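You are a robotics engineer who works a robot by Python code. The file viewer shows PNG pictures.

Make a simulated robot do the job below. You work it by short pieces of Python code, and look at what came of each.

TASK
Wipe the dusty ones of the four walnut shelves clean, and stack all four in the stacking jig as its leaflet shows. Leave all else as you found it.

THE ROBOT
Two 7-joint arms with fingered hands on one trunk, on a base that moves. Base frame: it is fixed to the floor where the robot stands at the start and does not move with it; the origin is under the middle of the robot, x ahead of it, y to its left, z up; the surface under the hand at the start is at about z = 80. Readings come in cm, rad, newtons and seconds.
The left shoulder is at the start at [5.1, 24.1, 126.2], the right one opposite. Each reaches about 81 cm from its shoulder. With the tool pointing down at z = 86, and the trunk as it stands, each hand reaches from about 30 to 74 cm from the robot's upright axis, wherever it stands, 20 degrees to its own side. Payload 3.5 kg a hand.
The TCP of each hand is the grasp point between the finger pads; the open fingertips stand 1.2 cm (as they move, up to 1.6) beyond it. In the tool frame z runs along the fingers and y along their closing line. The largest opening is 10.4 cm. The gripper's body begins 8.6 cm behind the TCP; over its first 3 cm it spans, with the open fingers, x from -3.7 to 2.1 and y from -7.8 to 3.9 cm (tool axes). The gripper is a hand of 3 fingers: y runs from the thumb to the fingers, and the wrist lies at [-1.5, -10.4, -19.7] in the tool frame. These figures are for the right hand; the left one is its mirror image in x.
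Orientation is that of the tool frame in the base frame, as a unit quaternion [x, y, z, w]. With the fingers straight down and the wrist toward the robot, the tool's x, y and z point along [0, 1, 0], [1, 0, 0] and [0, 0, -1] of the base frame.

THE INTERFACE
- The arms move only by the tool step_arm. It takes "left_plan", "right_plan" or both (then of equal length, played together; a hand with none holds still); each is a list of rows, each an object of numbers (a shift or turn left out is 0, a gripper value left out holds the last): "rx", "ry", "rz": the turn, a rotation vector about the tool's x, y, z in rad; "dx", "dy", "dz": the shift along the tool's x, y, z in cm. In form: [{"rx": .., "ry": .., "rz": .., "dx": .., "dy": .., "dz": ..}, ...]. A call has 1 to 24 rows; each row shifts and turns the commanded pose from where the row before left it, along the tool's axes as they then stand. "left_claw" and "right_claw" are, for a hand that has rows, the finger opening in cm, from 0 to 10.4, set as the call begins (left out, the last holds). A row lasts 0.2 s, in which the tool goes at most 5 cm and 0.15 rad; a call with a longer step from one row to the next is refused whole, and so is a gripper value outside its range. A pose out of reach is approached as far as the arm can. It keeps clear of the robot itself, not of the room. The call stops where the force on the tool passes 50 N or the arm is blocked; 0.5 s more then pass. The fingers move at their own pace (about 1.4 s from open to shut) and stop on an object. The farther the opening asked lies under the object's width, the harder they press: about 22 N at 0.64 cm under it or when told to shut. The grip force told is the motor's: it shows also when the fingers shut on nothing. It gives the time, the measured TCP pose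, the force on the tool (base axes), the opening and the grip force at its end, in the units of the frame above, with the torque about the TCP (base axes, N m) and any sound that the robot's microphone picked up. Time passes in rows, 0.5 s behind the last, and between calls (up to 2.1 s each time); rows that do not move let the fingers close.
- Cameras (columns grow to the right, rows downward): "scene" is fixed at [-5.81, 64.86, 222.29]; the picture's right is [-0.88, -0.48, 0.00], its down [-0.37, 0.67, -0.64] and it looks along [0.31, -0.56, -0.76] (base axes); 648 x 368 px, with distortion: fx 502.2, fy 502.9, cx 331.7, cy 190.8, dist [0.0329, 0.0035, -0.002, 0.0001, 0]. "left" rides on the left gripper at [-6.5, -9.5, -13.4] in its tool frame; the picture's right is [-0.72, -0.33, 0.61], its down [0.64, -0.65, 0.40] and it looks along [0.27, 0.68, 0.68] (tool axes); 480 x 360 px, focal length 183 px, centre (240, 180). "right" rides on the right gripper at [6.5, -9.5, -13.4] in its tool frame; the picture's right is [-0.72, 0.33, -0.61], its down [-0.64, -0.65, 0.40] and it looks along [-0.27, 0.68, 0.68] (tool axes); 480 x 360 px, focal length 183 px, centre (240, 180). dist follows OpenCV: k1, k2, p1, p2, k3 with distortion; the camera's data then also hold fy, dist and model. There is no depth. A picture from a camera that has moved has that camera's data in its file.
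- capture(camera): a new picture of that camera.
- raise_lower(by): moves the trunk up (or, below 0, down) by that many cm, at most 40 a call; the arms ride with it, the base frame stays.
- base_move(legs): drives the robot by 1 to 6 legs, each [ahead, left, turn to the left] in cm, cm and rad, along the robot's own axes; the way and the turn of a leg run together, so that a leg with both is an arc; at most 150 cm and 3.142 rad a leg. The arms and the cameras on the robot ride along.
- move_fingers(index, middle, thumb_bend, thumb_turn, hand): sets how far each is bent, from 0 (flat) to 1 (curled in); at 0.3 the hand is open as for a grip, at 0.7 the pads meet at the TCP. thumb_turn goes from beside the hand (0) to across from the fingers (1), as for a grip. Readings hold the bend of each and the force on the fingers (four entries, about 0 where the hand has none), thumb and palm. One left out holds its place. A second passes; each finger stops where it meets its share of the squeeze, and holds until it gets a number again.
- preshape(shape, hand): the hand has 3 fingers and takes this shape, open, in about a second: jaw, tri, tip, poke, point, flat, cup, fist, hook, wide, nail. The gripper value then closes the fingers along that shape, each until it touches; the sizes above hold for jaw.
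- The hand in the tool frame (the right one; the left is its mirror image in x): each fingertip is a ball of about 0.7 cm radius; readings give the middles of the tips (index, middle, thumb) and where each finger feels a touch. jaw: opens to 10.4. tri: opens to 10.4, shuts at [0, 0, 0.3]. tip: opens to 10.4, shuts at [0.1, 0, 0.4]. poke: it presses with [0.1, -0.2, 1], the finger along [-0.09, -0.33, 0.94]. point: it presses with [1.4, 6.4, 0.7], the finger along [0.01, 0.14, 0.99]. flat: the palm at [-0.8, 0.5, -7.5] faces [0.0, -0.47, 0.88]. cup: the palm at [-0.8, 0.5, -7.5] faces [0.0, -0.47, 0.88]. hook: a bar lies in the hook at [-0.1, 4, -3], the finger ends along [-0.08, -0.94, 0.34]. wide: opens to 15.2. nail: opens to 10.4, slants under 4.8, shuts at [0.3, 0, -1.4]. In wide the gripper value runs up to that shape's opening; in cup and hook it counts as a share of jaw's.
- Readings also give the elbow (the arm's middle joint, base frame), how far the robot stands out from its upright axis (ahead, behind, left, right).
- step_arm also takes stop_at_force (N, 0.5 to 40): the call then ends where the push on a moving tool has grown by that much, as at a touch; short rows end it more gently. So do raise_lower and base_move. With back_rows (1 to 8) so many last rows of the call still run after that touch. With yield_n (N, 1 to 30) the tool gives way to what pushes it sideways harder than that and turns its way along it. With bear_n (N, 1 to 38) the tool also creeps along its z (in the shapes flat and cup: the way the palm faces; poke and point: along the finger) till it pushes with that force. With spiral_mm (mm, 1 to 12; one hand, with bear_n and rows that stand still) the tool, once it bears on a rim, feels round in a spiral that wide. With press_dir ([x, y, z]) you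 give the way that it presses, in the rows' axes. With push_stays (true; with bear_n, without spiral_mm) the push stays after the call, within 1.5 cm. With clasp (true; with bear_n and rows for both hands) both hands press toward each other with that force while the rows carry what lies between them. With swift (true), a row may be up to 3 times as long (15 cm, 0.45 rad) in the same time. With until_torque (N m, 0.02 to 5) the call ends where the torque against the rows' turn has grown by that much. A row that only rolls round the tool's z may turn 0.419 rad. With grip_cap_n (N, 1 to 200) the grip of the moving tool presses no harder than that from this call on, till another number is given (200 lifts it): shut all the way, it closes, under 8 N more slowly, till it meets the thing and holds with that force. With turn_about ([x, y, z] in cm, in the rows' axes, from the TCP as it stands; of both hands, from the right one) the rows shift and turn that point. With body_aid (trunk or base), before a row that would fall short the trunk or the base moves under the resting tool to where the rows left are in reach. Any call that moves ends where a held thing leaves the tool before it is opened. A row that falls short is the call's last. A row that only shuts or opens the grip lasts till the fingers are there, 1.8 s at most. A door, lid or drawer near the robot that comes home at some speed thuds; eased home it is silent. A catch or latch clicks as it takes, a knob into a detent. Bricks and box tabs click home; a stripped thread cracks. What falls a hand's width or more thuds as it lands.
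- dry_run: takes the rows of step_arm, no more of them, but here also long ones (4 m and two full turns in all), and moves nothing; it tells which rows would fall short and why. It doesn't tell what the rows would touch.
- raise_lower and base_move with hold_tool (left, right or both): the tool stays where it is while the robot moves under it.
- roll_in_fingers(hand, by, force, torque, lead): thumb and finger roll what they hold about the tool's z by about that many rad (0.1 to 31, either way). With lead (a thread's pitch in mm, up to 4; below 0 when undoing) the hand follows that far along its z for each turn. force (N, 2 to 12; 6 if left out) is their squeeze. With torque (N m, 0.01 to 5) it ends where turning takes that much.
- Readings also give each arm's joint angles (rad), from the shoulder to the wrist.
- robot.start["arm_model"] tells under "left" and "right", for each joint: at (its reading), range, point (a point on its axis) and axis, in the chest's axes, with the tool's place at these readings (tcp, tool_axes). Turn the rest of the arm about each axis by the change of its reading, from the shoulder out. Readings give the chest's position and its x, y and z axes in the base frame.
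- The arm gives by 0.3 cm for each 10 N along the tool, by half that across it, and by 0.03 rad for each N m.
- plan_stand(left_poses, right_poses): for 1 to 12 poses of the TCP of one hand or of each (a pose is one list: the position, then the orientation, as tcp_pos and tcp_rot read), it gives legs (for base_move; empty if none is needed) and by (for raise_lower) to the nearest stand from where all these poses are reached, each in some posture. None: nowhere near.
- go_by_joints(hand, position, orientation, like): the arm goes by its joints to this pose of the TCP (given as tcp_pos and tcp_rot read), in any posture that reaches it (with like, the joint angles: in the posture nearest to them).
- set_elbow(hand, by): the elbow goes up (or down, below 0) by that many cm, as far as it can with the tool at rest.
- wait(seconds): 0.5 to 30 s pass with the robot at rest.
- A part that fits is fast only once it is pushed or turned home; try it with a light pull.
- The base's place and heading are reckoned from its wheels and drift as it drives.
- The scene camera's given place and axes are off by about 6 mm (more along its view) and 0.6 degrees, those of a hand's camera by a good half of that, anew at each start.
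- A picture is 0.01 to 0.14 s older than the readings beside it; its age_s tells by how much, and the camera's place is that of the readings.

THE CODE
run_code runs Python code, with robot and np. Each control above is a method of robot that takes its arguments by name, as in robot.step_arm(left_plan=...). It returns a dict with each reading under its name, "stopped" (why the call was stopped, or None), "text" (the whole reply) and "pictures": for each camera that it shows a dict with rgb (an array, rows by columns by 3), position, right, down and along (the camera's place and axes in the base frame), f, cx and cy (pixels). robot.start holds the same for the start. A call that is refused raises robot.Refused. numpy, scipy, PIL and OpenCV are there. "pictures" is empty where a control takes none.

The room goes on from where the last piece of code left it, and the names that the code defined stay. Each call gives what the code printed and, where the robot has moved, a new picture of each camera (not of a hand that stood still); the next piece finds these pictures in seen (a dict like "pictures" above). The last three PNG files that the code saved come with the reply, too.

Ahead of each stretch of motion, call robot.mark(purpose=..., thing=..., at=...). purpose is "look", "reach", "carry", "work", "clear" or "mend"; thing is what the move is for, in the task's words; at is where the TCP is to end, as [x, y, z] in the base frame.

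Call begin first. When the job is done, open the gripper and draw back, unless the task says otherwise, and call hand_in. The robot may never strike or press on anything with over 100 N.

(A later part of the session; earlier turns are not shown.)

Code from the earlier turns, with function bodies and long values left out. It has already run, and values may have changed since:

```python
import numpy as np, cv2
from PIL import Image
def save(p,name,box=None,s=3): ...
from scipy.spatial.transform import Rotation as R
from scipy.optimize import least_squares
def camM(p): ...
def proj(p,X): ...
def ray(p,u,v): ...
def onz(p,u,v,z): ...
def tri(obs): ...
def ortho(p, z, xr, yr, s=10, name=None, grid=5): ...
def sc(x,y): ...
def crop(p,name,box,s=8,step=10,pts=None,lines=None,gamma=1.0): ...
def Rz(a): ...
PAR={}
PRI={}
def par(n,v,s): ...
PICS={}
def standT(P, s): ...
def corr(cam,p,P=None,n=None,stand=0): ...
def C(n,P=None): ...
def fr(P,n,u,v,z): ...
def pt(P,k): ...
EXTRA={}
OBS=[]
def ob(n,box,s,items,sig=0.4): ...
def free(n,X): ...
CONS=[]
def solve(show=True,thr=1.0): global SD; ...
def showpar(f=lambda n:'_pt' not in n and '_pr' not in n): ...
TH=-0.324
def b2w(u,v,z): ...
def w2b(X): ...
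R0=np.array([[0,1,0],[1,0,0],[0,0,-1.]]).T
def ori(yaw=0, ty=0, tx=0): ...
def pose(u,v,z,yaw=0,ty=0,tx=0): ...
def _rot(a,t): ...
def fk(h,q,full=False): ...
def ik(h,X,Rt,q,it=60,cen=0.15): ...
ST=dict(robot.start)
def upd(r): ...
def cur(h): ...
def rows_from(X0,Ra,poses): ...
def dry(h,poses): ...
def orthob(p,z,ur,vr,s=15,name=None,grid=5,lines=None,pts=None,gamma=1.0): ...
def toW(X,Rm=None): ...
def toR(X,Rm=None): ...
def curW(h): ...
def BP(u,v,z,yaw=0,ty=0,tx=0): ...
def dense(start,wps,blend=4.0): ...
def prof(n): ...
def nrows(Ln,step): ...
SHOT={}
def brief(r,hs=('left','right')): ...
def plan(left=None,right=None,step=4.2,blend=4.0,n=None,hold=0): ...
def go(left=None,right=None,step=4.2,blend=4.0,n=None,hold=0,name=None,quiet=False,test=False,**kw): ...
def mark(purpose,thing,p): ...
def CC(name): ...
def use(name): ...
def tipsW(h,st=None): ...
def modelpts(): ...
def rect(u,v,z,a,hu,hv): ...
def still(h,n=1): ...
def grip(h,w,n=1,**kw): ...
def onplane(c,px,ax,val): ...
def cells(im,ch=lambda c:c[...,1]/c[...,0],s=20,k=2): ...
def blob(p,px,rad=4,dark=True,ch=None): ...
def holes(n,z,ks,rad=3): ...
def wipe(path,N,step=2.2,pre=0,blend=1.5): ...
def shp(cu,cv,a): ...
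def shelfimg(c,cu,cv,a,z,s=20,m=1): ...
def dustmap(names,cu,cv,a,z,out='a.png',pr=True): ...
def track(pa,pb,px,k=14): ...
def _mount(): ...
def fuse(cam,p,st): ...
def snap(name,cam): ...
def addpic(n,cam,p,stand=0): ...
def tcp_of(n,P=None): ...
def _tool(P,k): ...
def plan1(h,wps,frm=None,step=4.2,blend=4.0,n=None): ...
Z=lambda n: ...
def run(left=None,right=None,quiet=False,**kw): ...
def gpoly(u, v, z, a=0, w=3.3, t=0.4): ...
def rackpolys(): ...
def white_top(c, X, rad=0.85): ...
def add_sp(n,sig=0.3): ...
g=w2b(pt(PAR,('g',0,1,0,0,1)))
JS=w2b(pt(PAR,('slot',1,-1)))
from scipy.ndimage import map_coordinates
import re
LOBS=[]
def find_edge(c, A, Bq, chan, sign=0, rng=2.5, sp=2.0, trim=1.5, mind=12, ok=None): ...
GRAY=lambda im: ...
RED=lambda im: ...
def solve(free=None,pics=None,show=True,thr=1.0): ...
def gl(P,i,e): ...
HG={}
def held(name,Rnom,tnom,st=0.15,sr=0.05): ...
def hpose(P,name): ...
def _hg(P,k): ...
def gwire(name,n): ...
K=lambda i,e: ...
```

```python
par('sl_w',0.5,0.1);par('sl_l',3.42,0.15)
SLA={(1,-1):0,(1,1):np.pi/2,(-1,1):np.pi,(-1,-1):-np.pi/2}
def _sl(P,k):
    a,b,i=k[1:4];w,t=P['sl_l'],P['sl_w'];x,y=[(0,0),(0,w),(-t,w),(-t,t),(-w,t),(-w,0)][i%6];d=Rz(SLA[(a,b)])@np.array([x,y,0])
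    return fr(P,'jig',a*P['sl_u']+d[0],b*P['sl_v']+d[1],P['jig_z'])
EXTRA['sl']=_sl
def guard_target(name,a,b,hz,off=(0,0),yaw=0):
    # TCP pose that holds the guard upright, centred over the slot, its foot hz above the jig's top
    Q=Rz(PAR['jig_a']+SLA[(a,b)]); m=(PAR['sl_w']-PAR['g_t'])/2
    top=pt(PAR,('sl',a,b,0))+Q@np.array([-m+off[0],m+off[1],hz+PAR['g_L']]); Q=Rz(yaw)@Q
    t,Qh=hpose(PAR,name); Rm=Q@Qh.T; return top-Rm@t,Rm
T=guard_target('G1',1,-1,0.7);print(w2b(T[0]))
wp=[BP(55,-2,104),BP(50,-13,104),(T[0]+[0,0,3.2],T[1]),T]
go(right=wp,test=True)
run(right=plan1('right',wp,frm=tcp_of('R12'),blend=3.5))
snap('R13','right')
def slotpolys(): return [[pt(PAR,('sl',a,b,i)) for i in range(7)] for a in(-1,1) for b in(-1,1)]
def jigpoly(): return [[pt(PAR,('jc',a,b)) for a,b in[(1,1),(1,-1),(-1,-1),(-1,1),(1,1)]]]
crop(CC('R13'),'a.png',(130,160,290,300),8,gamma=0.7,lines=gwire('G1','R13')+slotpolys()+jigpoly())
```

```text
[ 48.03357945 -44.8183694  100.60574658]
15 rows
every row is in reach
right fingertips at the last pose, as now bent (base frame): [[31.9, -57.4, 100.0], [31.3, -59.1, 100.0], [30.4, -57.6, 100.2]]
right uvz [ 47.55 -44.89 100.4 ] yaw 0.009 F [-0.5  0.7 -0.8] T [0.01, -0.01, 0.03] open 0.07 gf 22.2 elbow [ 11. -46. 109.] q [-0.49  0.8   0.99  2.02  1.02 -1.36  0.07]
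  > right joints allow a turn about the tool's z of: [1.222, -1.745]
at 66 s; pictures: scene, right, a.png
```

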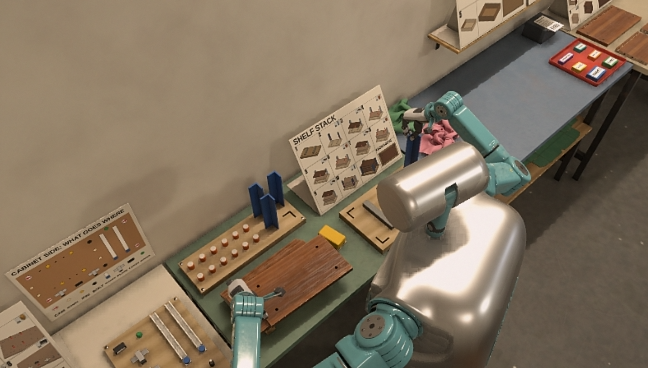

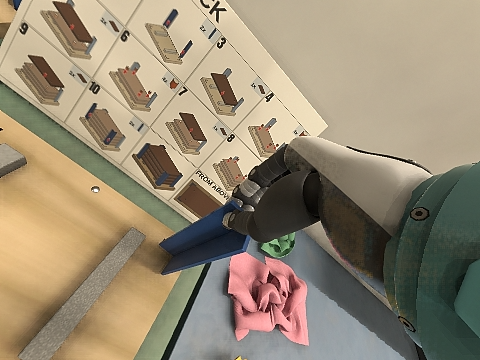

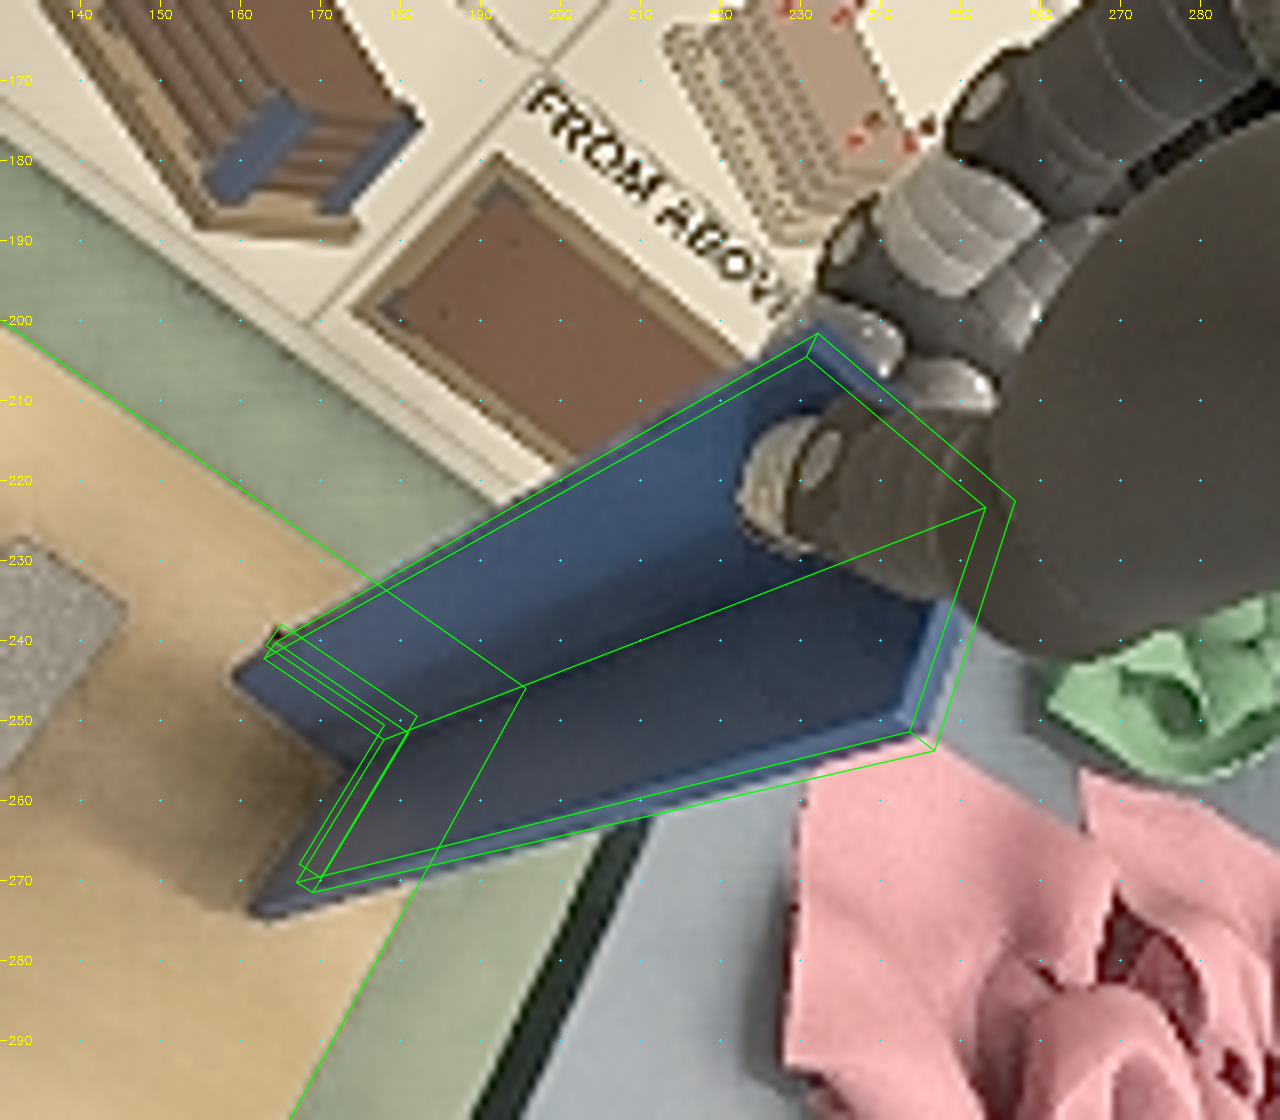

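```python
isblue=lambda c:(c[2]-c[0])>12
BLUE=lambda im:im[...,2]-im[...,0]
def clear_obs(f):
    OBS[:]=[o for o in OBS if not f(o)];LOBS[:]=[o for o in LOBS if not f(o)]
def guard_edges(name,n,rng=2.5):
    clear_obs(lambda o:o[0]==n and o[1][0]=='hg')
    c=CC(n);K=lambda i,e:('hg',name,n,i,e);cam=np.array(c['position'])
    # silhouette = convex-hull-like long edges and the foot's edges
    q=proj(c,[pt(PAR,K(i,e)) for e in(0,1) for i in range(6)])
    segs=[(K(i,0),K(i,1)) for i in range(6)]+[(K(i,1),K((i+1)%6,1)) for i in range(6)]+[(K(i,0),K((i+1)%6,0)) for i in range(6)]
    m=np.zeros((360*4,480*4),np.uint8)
    for i in range(6): cv2.fillPoly(m,[np.int32(q[[i,(i+1)%6,(i+1)%6+6,i+6]]*4)],1)
    cv2.fillPoly(m,[np.int32(q[:6]*4)],1)
    cnt=0
    for a,b in segs:
        A,Bq=pt(PAR,a),pt(PAR,b);p0,p1=proj(c,[A,Bq]);Ln=np.linalg.norm(p1-p0)
        if Ln<6: continue
        t=(p1-p0)/Ln;nn=np.array([-t[1],t[0]]);mid=(p0+p1)/2
        ins=lambda o:m[int(np.clip((mid[1]+o*nn[1])*4,0,1439)),int(np.clip((mid[0]+o*nn[0])*4,0,1919))]
        l,r_=ins(-0.6),ins(0.6)
        if l==r_: continue
        sg=-1 if r_ else 1  # red channel falls toward the guard
        ok=(lambda c0,c1:isblue(c1) and not isblue(c0) and c0[0]>70) if r_ else (lambda c0,c1:isblue(c0) and not isblue(c1) and c1[0]>70)
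        e=find_edge(c,A,Bq,RED,sg,rng,2.0,2.0,15,ok)
        if len(e)>=2: LOBS.append((n,a,b,e,0.25));cnt+=len(e)
    return cnt
def refit_guard(new,old,n,seed=None,st=0.12):
    t,Q=hpose(PAR,old)
    if n not in PICS: use(n)
    held(new,Q,t,st,0.06); PRI[f'{new}_t2']=(t[2],0.04)
    if seed:
        for (i,e),px in seed: OBS.append((n,('hg',new,n,i,e),np.array(px,float),0.5))
        solve(new+'_',[n],show=False)
    for rng in(2.5,1.5):
        k=guard_edges(new,n,rng);solve(new+'_',[n],show=False)
    t,Q=hpose(PAR,new);print(new,k,'top',t.round(2),'foot',(t+Q@gl(PAR,0,1)).round(2),'rot',R.from_matrix(Q@R0).as_rotvec().round(3))
def edgeplot(n,name,box,s=8,lines=None,gamma=0.7):
    im=crop(CC(n),None,box,s,gamma=gamma,lines=lines)
    for o in LOBS:
        if o[0]==n:
            for p in o[3]: cv2.circle(im,(int((p[0]-box[0])*s),int((p[1]-box[1])*s)),2,(255,0,0),-1)
    Image.fromarray(im).save(name)
sd=lambda box,s,items:[(k,(box[0]+x/s,box[1]+y/s)) for k,(x,y) in items]
refit_guard('G2','G1','R13',sd((130,160),8,[((2,1),(230,680)),((3,1),(342,765)),((4,1),(245,912)),((5,1),(265,922)),((1,0),(820,322)),((5,0),(925,738))]))
snap('R14','right');refit_guard('G3','G2','R14');print(ST['clock'])
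edgeplot('R14','a.png',(130,160,290,300),lines=gwire('G3','R14'))
save(SHOT['R14'][1],'b.png',(0,0,330,230),4.5)
```

```text
G2 83 top [-1.88  0.03 -0.87] foot [-1.57 -1.16 17.23] rot [0.067 0.014 0.096]
G3 85 top [-1.9   0.04 -0.87] foot [-1.82 -1.19 17.24] rot [0.068 0.001 0.107]
65.3
at 68 s; pictures: a.png, b.png
```

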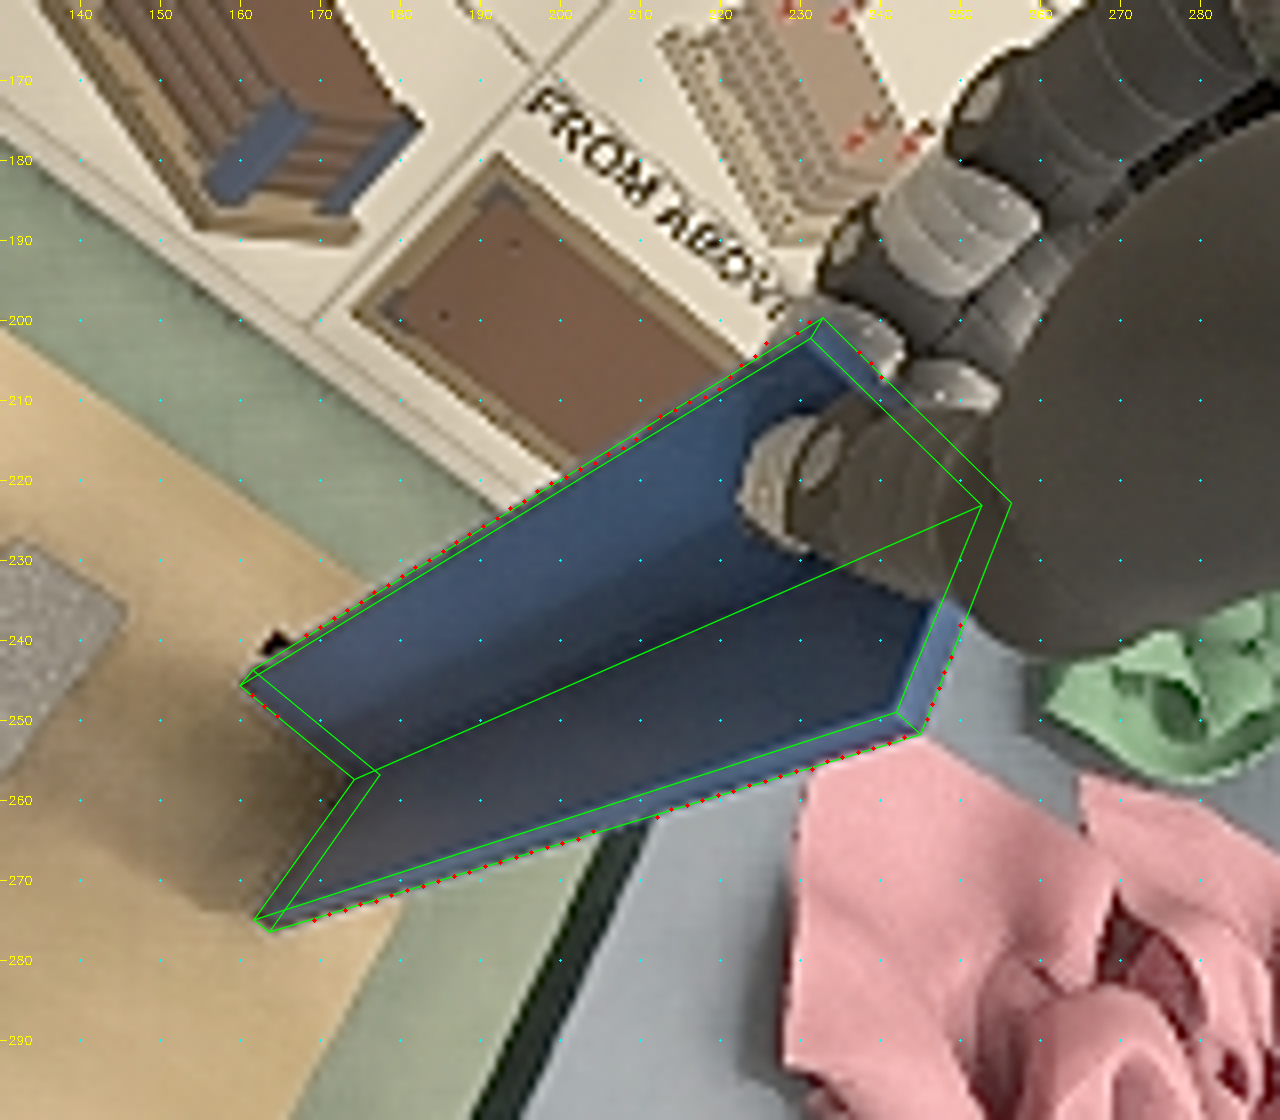

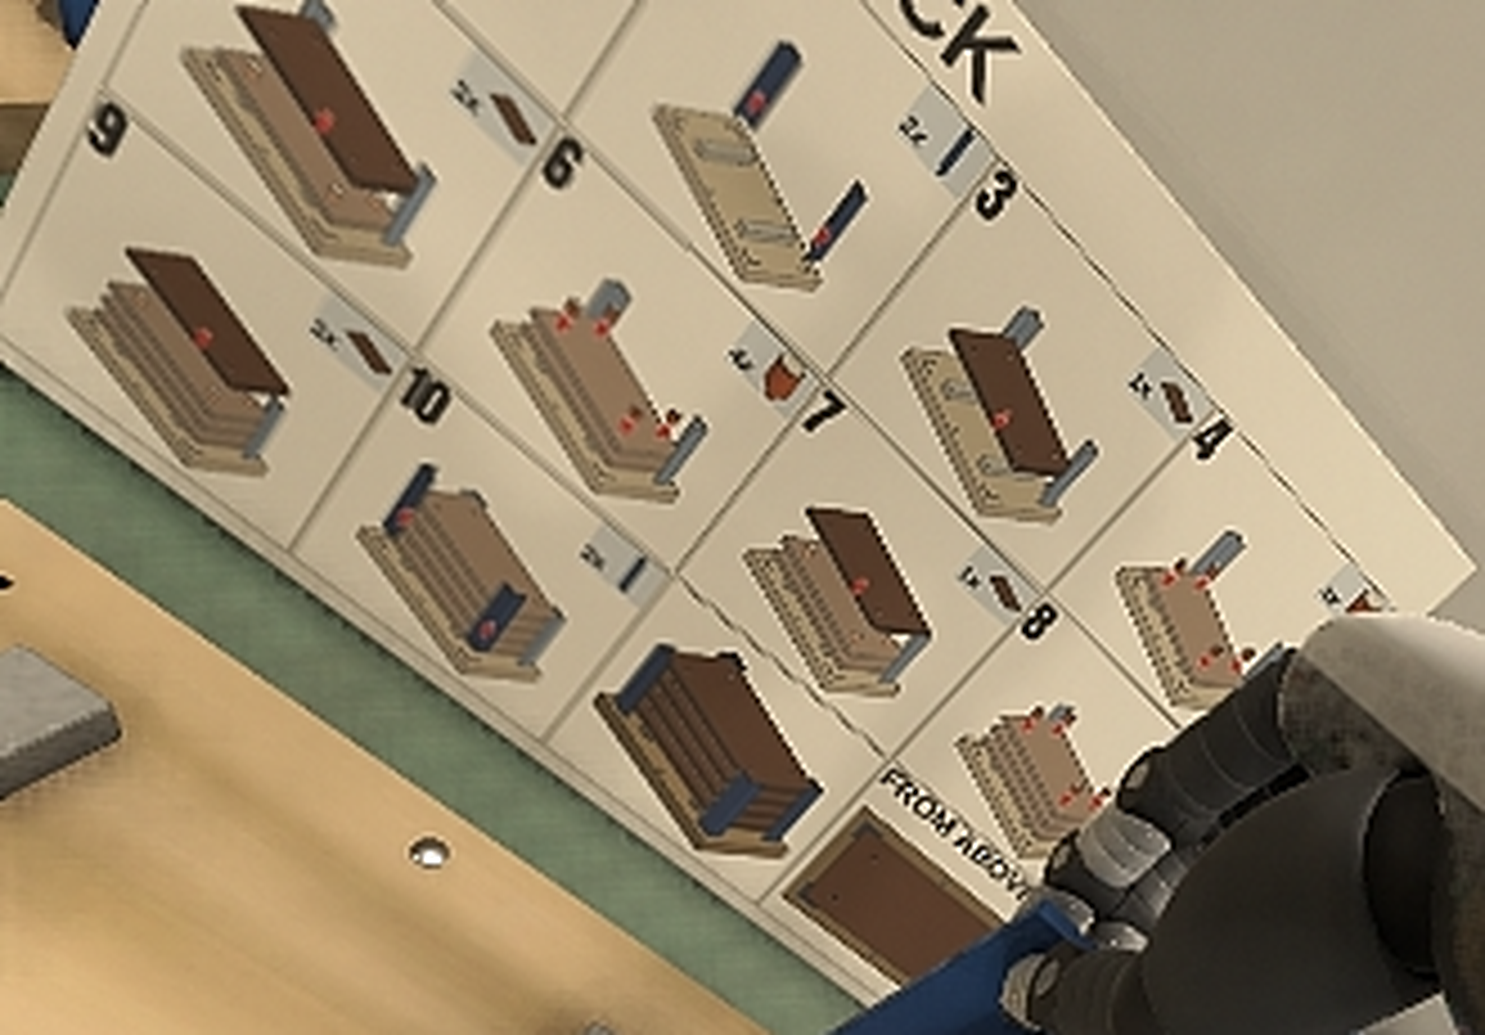

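```python
for n_,v,s in[('be_v',9,1),('be_w',1.1,0.3),('be_u',7,1),('be_h',2.1,0.5),('js_u',9.4,1)]: par(n_,v,s)
EXTRA['be']=lambda P,k:fr(P,'jig',k[2]*P['be_u'],k[1]*P['be_v']+k[3]*P['be_w'],P['jig_z']+k[4]*P['be_h'])
EXTRA['js']=lambda P,k:fr(P,'jig',k[1]*P['js_u'],0,P['jig_z']+0.05)
def bepolys(): return [[pt(PAR,('be',s,a,b,1)) for a,b in[(1,1),(1,-1),(-1,-1),(-1,1),(1,1)]] for s in(-1,1)]
ob('R0',(0,0),3,[(('be',1,1,1,1),(517,661)),(('be',1,1,-1,1),(540,692)),(('be',1,-1,1,1),(209,881)),(('be',1,-1,-1,1),(247,929)),(('be',-1,1,1,1),(697,905)),(('be',-1,1,-1,1),(720,935)),(('js',1),(626,777))],0.7)
use('R14') if 'R14' not in PICS else None
ob('R14',(0,0),4.5,[(('js',1),(429,852)),(('be',1,1,1,1),(20,648)),(('be',1,1,-1,1),(114,706))],0.7)
ob('R14',(130,160),8,[(('be',-1,1,1,1),(22,535)),(('be',-1,1,-1,1),(130,607)),(('sl',1,-1,1),(280,629))],0.6)
solve('be_|js_|R14',['R0','R14'])
iswood=lambda c:c[0]>95 and 0.70<c[1]/c[0]<0.88 and 0.38<c[2]/c[0]<0.66
isdark=lambda c:c.max()<110 and c[0]>=c[2]-3
isgreen=lambda c:c[1]>c[0]+4 and c[1]>c[2]+4 and c[1]>40
isgrey=lambda c:c[0]>80 and c[2]/c[0]>0.74 and c[0]>=c[1]-2
def faces(c,A,Bq,inward):
    # is the vertical face under edge A-B (whose body lies toward 'inward') seen by the camera?
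    return (np.array(c['position'])-A)[:2]@inward[:2]<0
def side(c,A,Bq,inward):
    a,b,i=proj(c,[A,Bq,(A+Bq)/2+0.05*inward]);t=b-a;return np.sign((i-(a+b)/2)@np.array([-t[1],t[0]]))
def jig_edges(n,rng=2.0,slots=((1,1),(1,-1),(-1,1),(-1,-1)),bear=True,mask=None):
    clear_obs(lambda o:o[0]==n and len(o)==5 and o[1][0] in('sl','jc','be'))
    c=CC(n);cnt={}
    def add(a,b,inward,chan,sg_in,okin,okout,rr=rng,trim=1.5,sig=0.25):
        A,Bq=pt(PAR,a),pt(PAR,b);s=side(c,A,Bq,inward)
        ok=(lambda c0,c1:okout(c0) and okin(c1)) if s>0 else (lambda c0,c1:okin(c0) and okout(c1))
        e=find_edge(c,A,Bq,chan,sg_in*s,rr,3.0 if a[0]=='sl' else 8,trim,14,ok)
        if len(e)>=2: LOBS.append((n,a,b,e,sig));cnt[a[0]]=cnt.get(a[0],0)+len(e)
    up=np.array([0,0,1.])
    for a,b in slots:
        for i in range(6):
            ka,kb=('sl',a,b,i),('sl',a,b,(i+1)%6);d=pt(PAR,kb)-pt(PAR,ka);inw=np.cross(up,d)/np.linalg.norm(d)
            add(ka,kb,inw,GRAY,-1,lambda c:not isblue(c),iswood,min(rng,1.5),0.4 if i in(1,4) else 2.0)
    cs=[(1,1),(-1,1),(-1,-1),(1,-1)]
    for i in range(4):
        ka,kb=('jc',)+cs[i],('jc',)+cs[(i+1)%4];A=pt(PAR,ka);d=pt(PAR,kb)-A;inw=np.cross(up,d)/np.linalg.norm(d)
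        if faces(c,A,A+d,inw): add(ka,kb,inw,RED,1,iswood,lambda c:c[0]>c[2]+8 and c[0]<150,sig=0.4)
        else: add(ka,kb,inw,RED,1,iswood,isgreen)
    if bear:
      for s in(-1,1):
        for i in range(4):
            ka,kb=('be',s)+cs[i]+(1,),('be',s)+cs[(i+1)%4]+(1,);A=pt(PAR,ka);d=pt(PAR,kb)-A;inw=np.cross(up,d)/np.linalg.norm(d)
            if not faces(c,A,A+d,inw): add(ka,kb,inw,lambda im:im[...,0]-im[...,2],-1,isgrey,iswood,sig=0.5)
    return cnt
use('L9');use('L8');use('R9')
for rng in(3,1.5):
    for n in('R0','R9','L1','L8','L9','R14'): print(n,jig_edges(n,rng))
    clear_obs(lambda o:len(o)==4 and o[0] in('R0','L1') and o[1][0] in('slot','jc'))
    solve('jig_|sl_|jg_|be_|js_|R0|R9|L1_|L8|L9|R14',['R0','R9','L1','L8','L9','R14','S0'])
showpar(lambda n:re.match('jig_|sl_|jg_|be_|js_',n))
edgeplot('R14','a.png',(0,100,240,360),5,lines=slotpolys()+jigpoly()+bepolys())
edgeplot('R0','b.png',(0,160,280,360),5,lines=slotpolys()+jigpoly()+bepolys())
robot.wait(seconds=2);snap('R15','right');refit_guard('G4','G3','R15')
```

```text
rms 0.319 45
R0 {'sl': 100, 'jc': 52, 'be': 29}
R9 {'sl': 101, 'jc': 40, 'be': 29}
L1 {'sl': 48, 'jc': 45, 'be': 7}
L8 {'sl': 30, 'jc': 25, 'be': 5}
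L9 {'sl': 47, 'jc': 34, 'be': 4}
R14 {'sl': 2, 'jc': 36, 'be': 21}
rms 0.226 160
   R14 ('be', 1, 1, 1, 1) [ 0.5 -1.1]
R0 {'sl': 101, 'jc': 52, 'be': 29}
R9 {'sl': 101, 'jc': 36, 'be': 28}
L1 {'sl': 48, 'jc': 44, 'be': 4}
L8 {'sl': 56, 'jc': 26, 'be': 4}
L9 {'sl': 58, 'jc': 3, 'be': 4}
R14 {'sl': 2, 'jc': 36, 'be': 22}
rms 0.222 162
jig_x=27.639±0.030; jig_y=-41.995±0.051; jig_a=-0.328±0.001; jig_z=82.699±0.072; sl_u=8.702±0.025; sl_v=15.687±0.044; jg_u=10.484±0.030; jg_v=17.467±0.049; sl_w=0.536±0.005; sl_l=3.432±0.012; be_v=8.479±0.029; be_w=1.174±0.017; be_u=6.969±0.025; be_h=1.889±0.029; js_u=8.973±0.081
G4 82 top [-1.9   0.04 -0.86] foot [-1.82 -1.19 17.24] rot [0.068 0.    0.108]
at 72 s; pictures: scene, a.png, b.png
```

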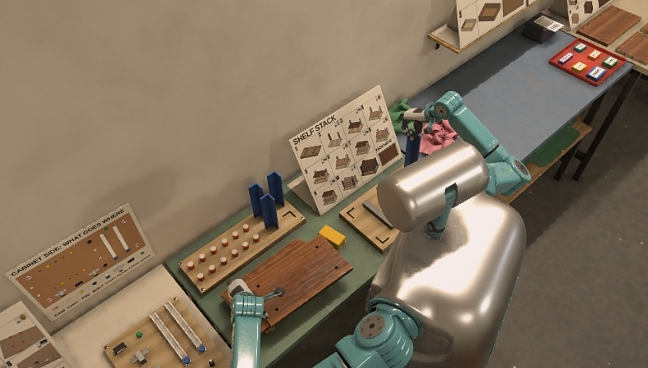

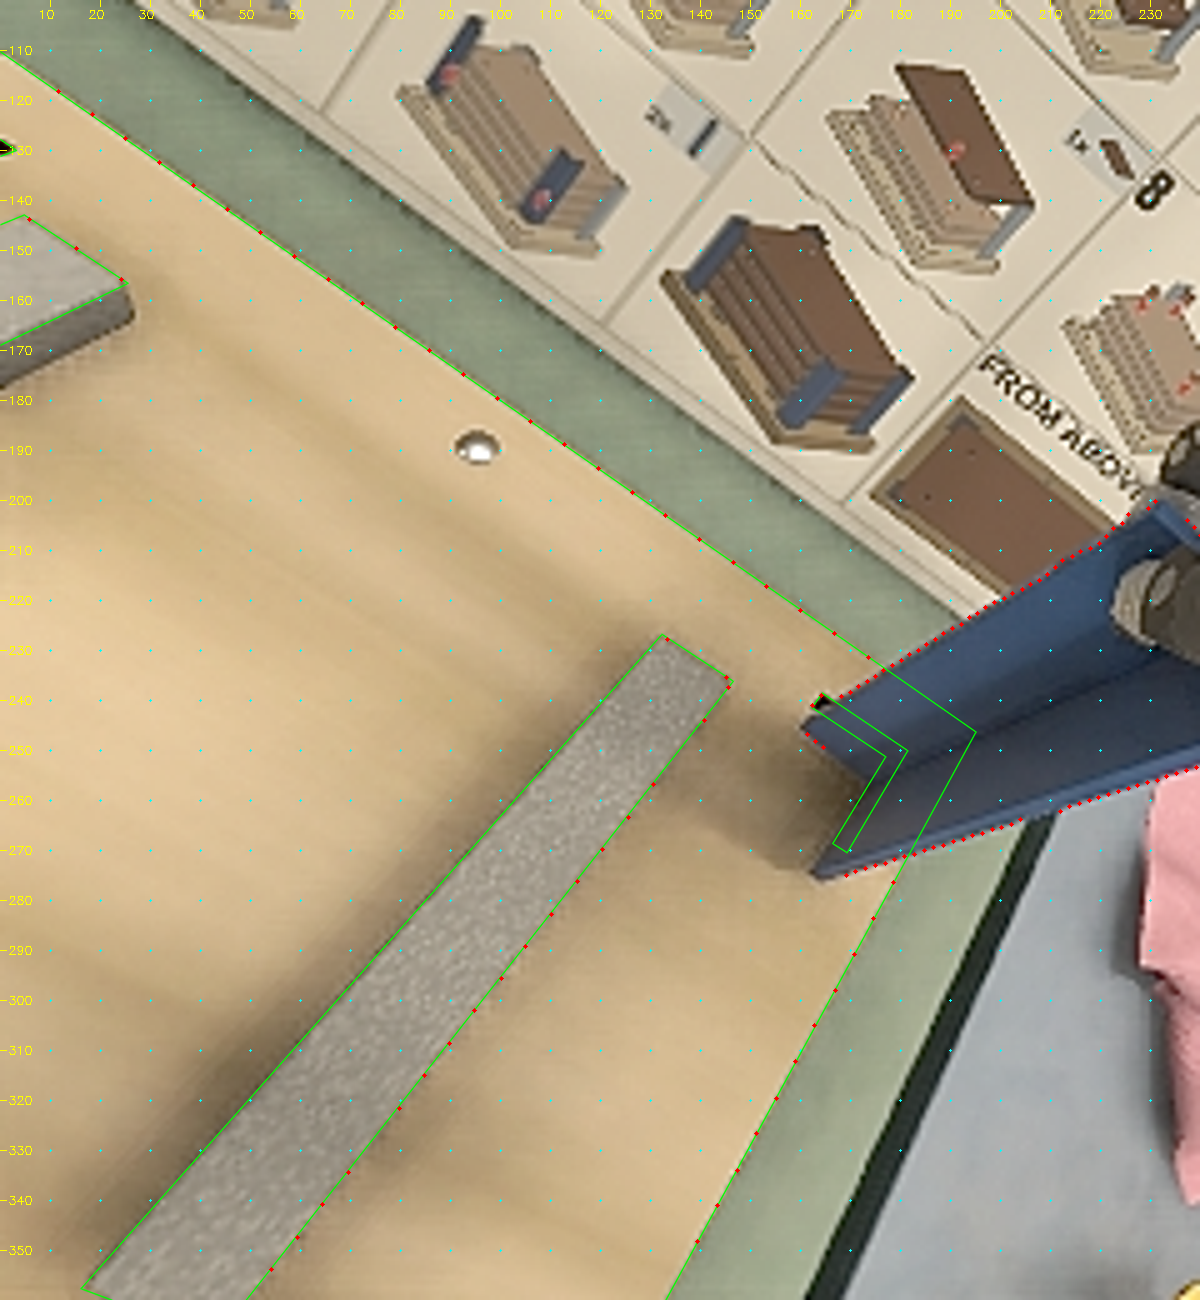

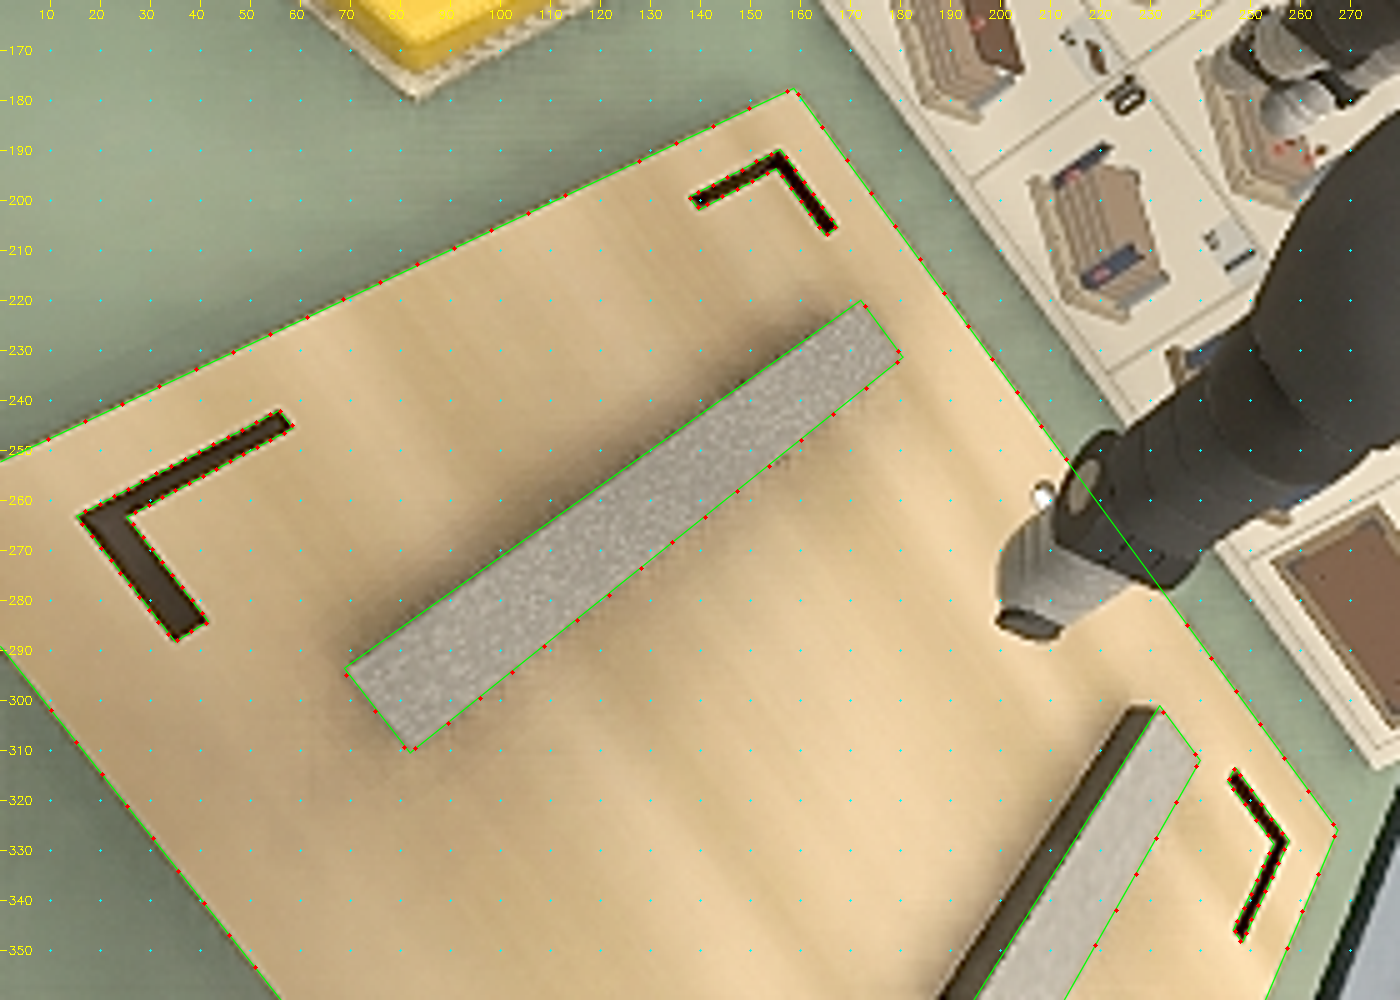

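```python
def guard_edges(name,n,rng=2.5):
    clear_obs(lambda o:o[0]==n and o[1][0]=='hg')
    c=CC(n);K=lambda i,e:('hg',name,n,i,e)
    q=proj(c,[pt(PAR,K(i,e)) for e in(0,1) for i in range(6)])
    segs=[(K(i,0),K(i,1)) for i in range(6)]+[(K(i,1),K((i+1)%6,1)) for i in range(6)]+[(K(i,0),K((i+1)%6,0)) for i in range(6)]
    m=np.zeros((360*4,480*4),np.uint8)
    for i in range(6): cv2.fillPoly(m,[np.int32(q[[i,(i+1)%6,(i+1)%6+6,i+6]]*4)],1)
    cv2.fillPoly(m,[np.int32(q[:6]*4)],1)
    cnt=0
    for a,b in segs:
        A,Bq=pt(PAR,a),pt(PAR,b);p0,p1=proj(c,[A,Bq]);Ln=np.linalg.norm(p1-p0)
        if Ln<6: continue
        t=(p1-p0)/Ln;nn=np.array([-t[1],t[0]]);mid=(p0+p1)/2
        ins=lambda o:m[int(np.clip((mid[1]+o*nn[1])*4,0,1439)),int(np.clip((mid[0]+o*nn[0])*4,0,1919))]
        l,r_=ins(-0.6),ins(0.6)
        if l==r_: continue
        sg=-1 if r_ else 1
        foot=a[4]==1 and b[4]==1
        gi=(lambda c:c[2]-c[0]>2) if foot else isblue
        go_=(lambda c:c[0]-c[2]>8 and c[0]>30) if foot else (lambda c:not isblue(c) and c[0]>70)
        ok=(lambda c0,c1:gi(c1) and go_(c0)) if r_ else (lambda c0,c1:gi(c0) and go_(c1))
        e=find_edge(c,A,Bq,(lambda im:im[...,0]-0.8*im[...,2]) if foot else RED,sg,rng,2.0,2.0,8 if foot else 15,ok)
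        if len(e)>=2: LOBS.append((n,a,b,e,0.3 if foot else 0.25));cnt+=len(e)
    return cnt
def guard_state(name,n,a,b):
    # foot corners in the slot's frame: centred and flush = (0,0)
    Q=Rz(PAR['jig_a']+SLA[(a,b)]);m=(PAR['sl_w']-PAR['g_t'])/2;o=pt(PAR,('sl',a,b,0))+Q@np.array([-m,m,0])
    d=[Q.T@(pt(PAR,('hg',name,n,i,1))-o)-gl(PAR,i,0) for i in(0,1,5)]
    X,Rm=tcp_of(n);t,Qh=hpose(PAR,name)
    print('foot corner',d[0].round(2),'end1',d[1].round(2),'end5',d[2].round(2),'rot',R.from_matrix(Q.T@Rm@Qh).as_rotvec().round(3))
def locate(n,rngs=(3,1.5),**kw):
    if n not in PICS: use(n)
    for rng in rngs:
        k=jig_edges(n,rng,**kw);solve(n+'_p',[n],show=False)
    print(n,k,'tcp',w2b(tcp_of(n)[0]).round(2))
locate('R15');refit_guard('G4','G3','R15');guard_state('G4','R15',1,-1)
T=guard_target('G4',1,-1,0.35)
run(right=plan1('right',[T],frm=tcp_of('R15'),n=5))
snap('R16','right');locate('R16');refit_guard('G5','G4','R16');guard_state('G5','R16',1,-1)
edgeplot('R16','a.png',(140,215,210,285),16,lines=slotpolys()+jigpoly()+gwire('G5','R16'));crop(CC('R16'),'b.png',(140,215,210,285),16,gamma=0.7)
```

```text
R15 {'sl': 2, 'jc': 36, 'be': 24} tcp [ 47.7  -44.8  100.43]
G4 91 top [-1.9   0.04 -0.87] foot [-1.8  -1.2  17.24] rot [0.069 0.002 0.109]
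foot corner [-1.27  0.08  0.47] end1 [-0.95  0.07  0.48] end5 [-1.25  0.4   0.63] rot [ 0.005  0.049 -0.098]
right uvz [ 48.21 -44.93 100.28] yaw 0.104 F [ 0.4 -1.  -0.1] T [-0.02, 0.02, 0.03] open 0.05 gf 21.9 elbow [ 11. -46. 109.] q [-0.49  0.78  1.    1.99  1.08 -1.3  -0.07]
  > right joints allow a turn about the tool's z of: [1.396, -1.745]
R16 {'sl': 9, 'jc': 37, 'be': 37} tcp [ 48.14 -44.89 100.36]
G5 76 top [-1.9   0.04 -0.86] foot [-1.8  -1.27 17.23] rot [0.072 0.002 0.11 ]
foot corner [ 0.13 -0.14  0.39] end1 [ 0.13 -0.14  0.39] end5 [ 0.13 -0.13  0.4 ] rot [-0.001  0.004 -0.002]
at 76 s; pictures: scene, right, a.png, b.png
```

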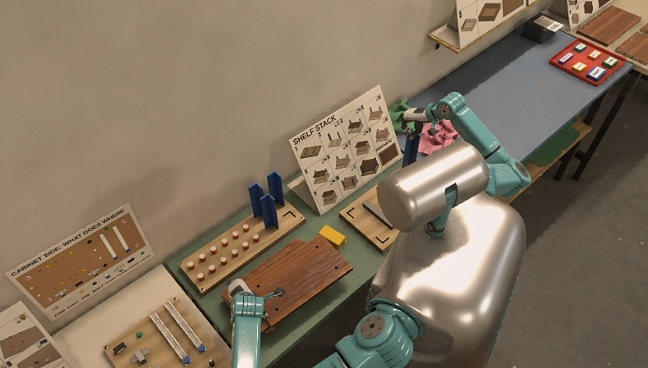

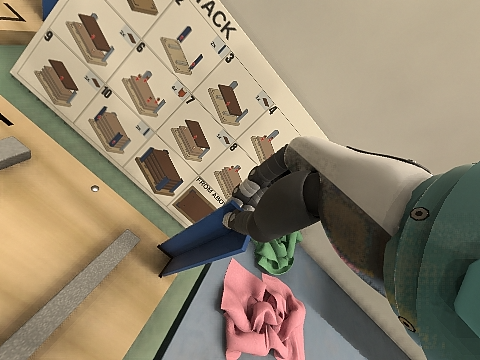

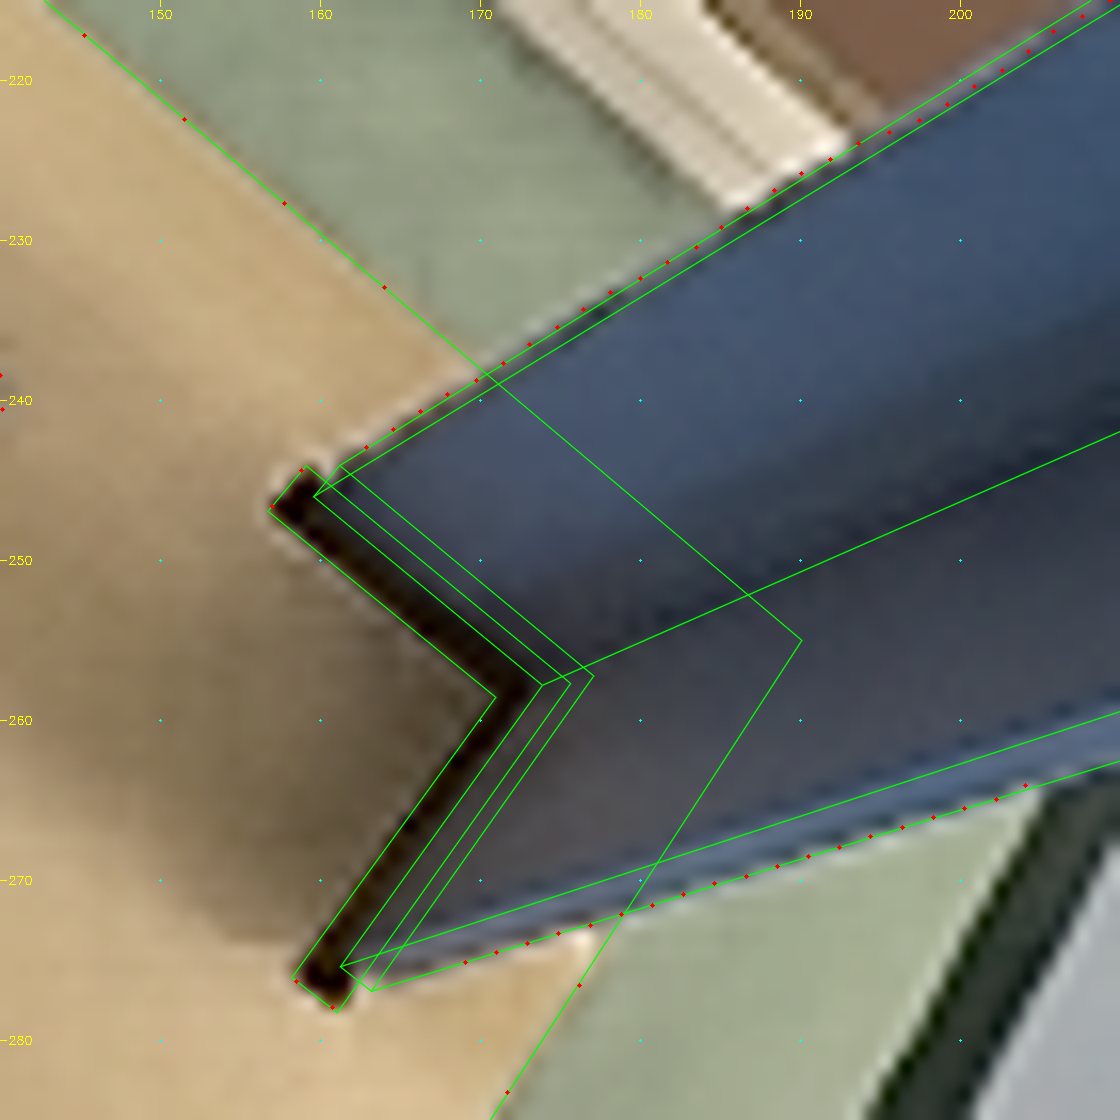

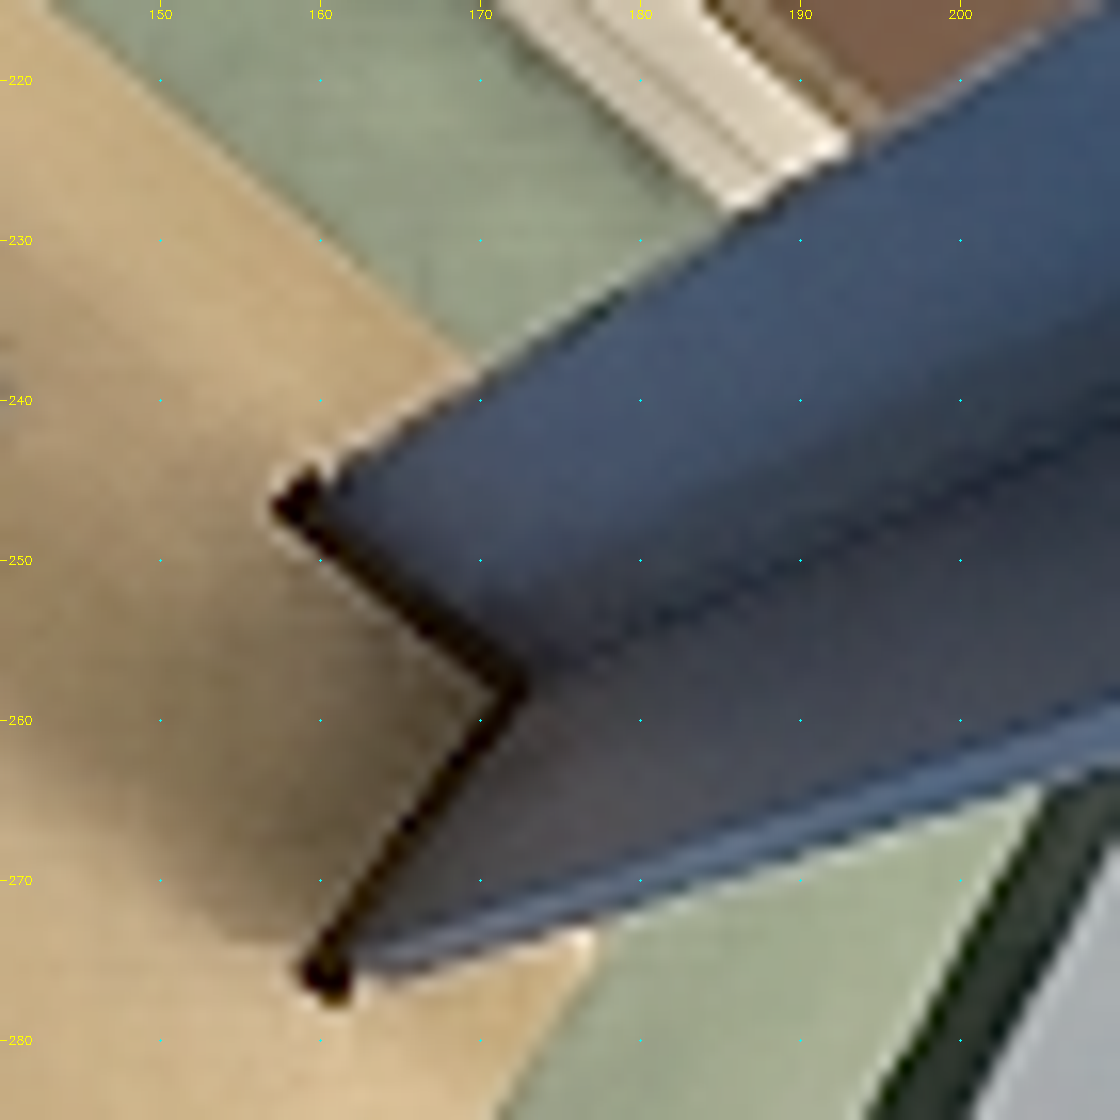

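```python
def insert_rows(h,name,n,a,b,depth=2.2,off=(0,0)):
    X0=tcp_of(n);Q=np.array([0,0,1.])
    z0=(pt(PAR,('hg',name,n,0,1))[2]-PAR['jig_z'])
    T=guard_target(name,a,b,z0,off)
    ps=[T,T]+[guard_target(name,a,b,z,off) for z in [z0*0.5,0,-0.2,-0.45,-0.8,-1.2,-1.6,-1.9,-2.05,-2.2] if z>=-depth]
    return rows_from(*toR(*X0),[toR(*p) for p in ps])
mark('work','corner guard',guard_target('G5',1,-1,-2))
r=run(right=insert_rows('right','G5','R16',1,-1),stop_at_force=2.5)
snap('R17','right');locate('R17');refit_guard('G6','G5','R17');guard_state('G6','R17',1,-1)
crop(CC('R17'),'a.png',(140,215,210,285),16,gamma=0.7)
```

```text
STOPPED: stopped in row 7 (right hand): the force on the tool changed by as much as was asked; the commanded pose now lies on the row's line, as far along as the tool got
right uvz [ 47.93 -44.71  99.89] yaw 0.113 F [-0.6  0.4 -0.8] T [-0.01, -0.04, 0.0] open 0.04 gf 22.4 elbow [ 11. -46. 108.] q [-0.5   0.77  1.    2.    1.08 -1.29 -0.08]
  > right joints allow a turn about the tool's z of: [1.396, -1.745]
  > stopped in row 7 (right hand): the force on the tool changed by as much as was asked; the commanded pose now lies on the row's line, as far along as the tool got
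R17 {'sl': 14, 'jc': 38, 'be': 42} tcp [ 47.96 -44.71  99.86]
G6 79 top [-1.97  0.13 -0.87] foot [-1.97 -1.33 17.22] rot [ 0.081 -0.003  0.083]
foot corner [-0.07 -0.13 -0.09] end1 [-0.18 -0.14 -0.11] end5 [-0.07 -0.25 -0.06] rot [-0.007  0.011  0.034]
at 79 s; pictures: scene, right, a.png
```

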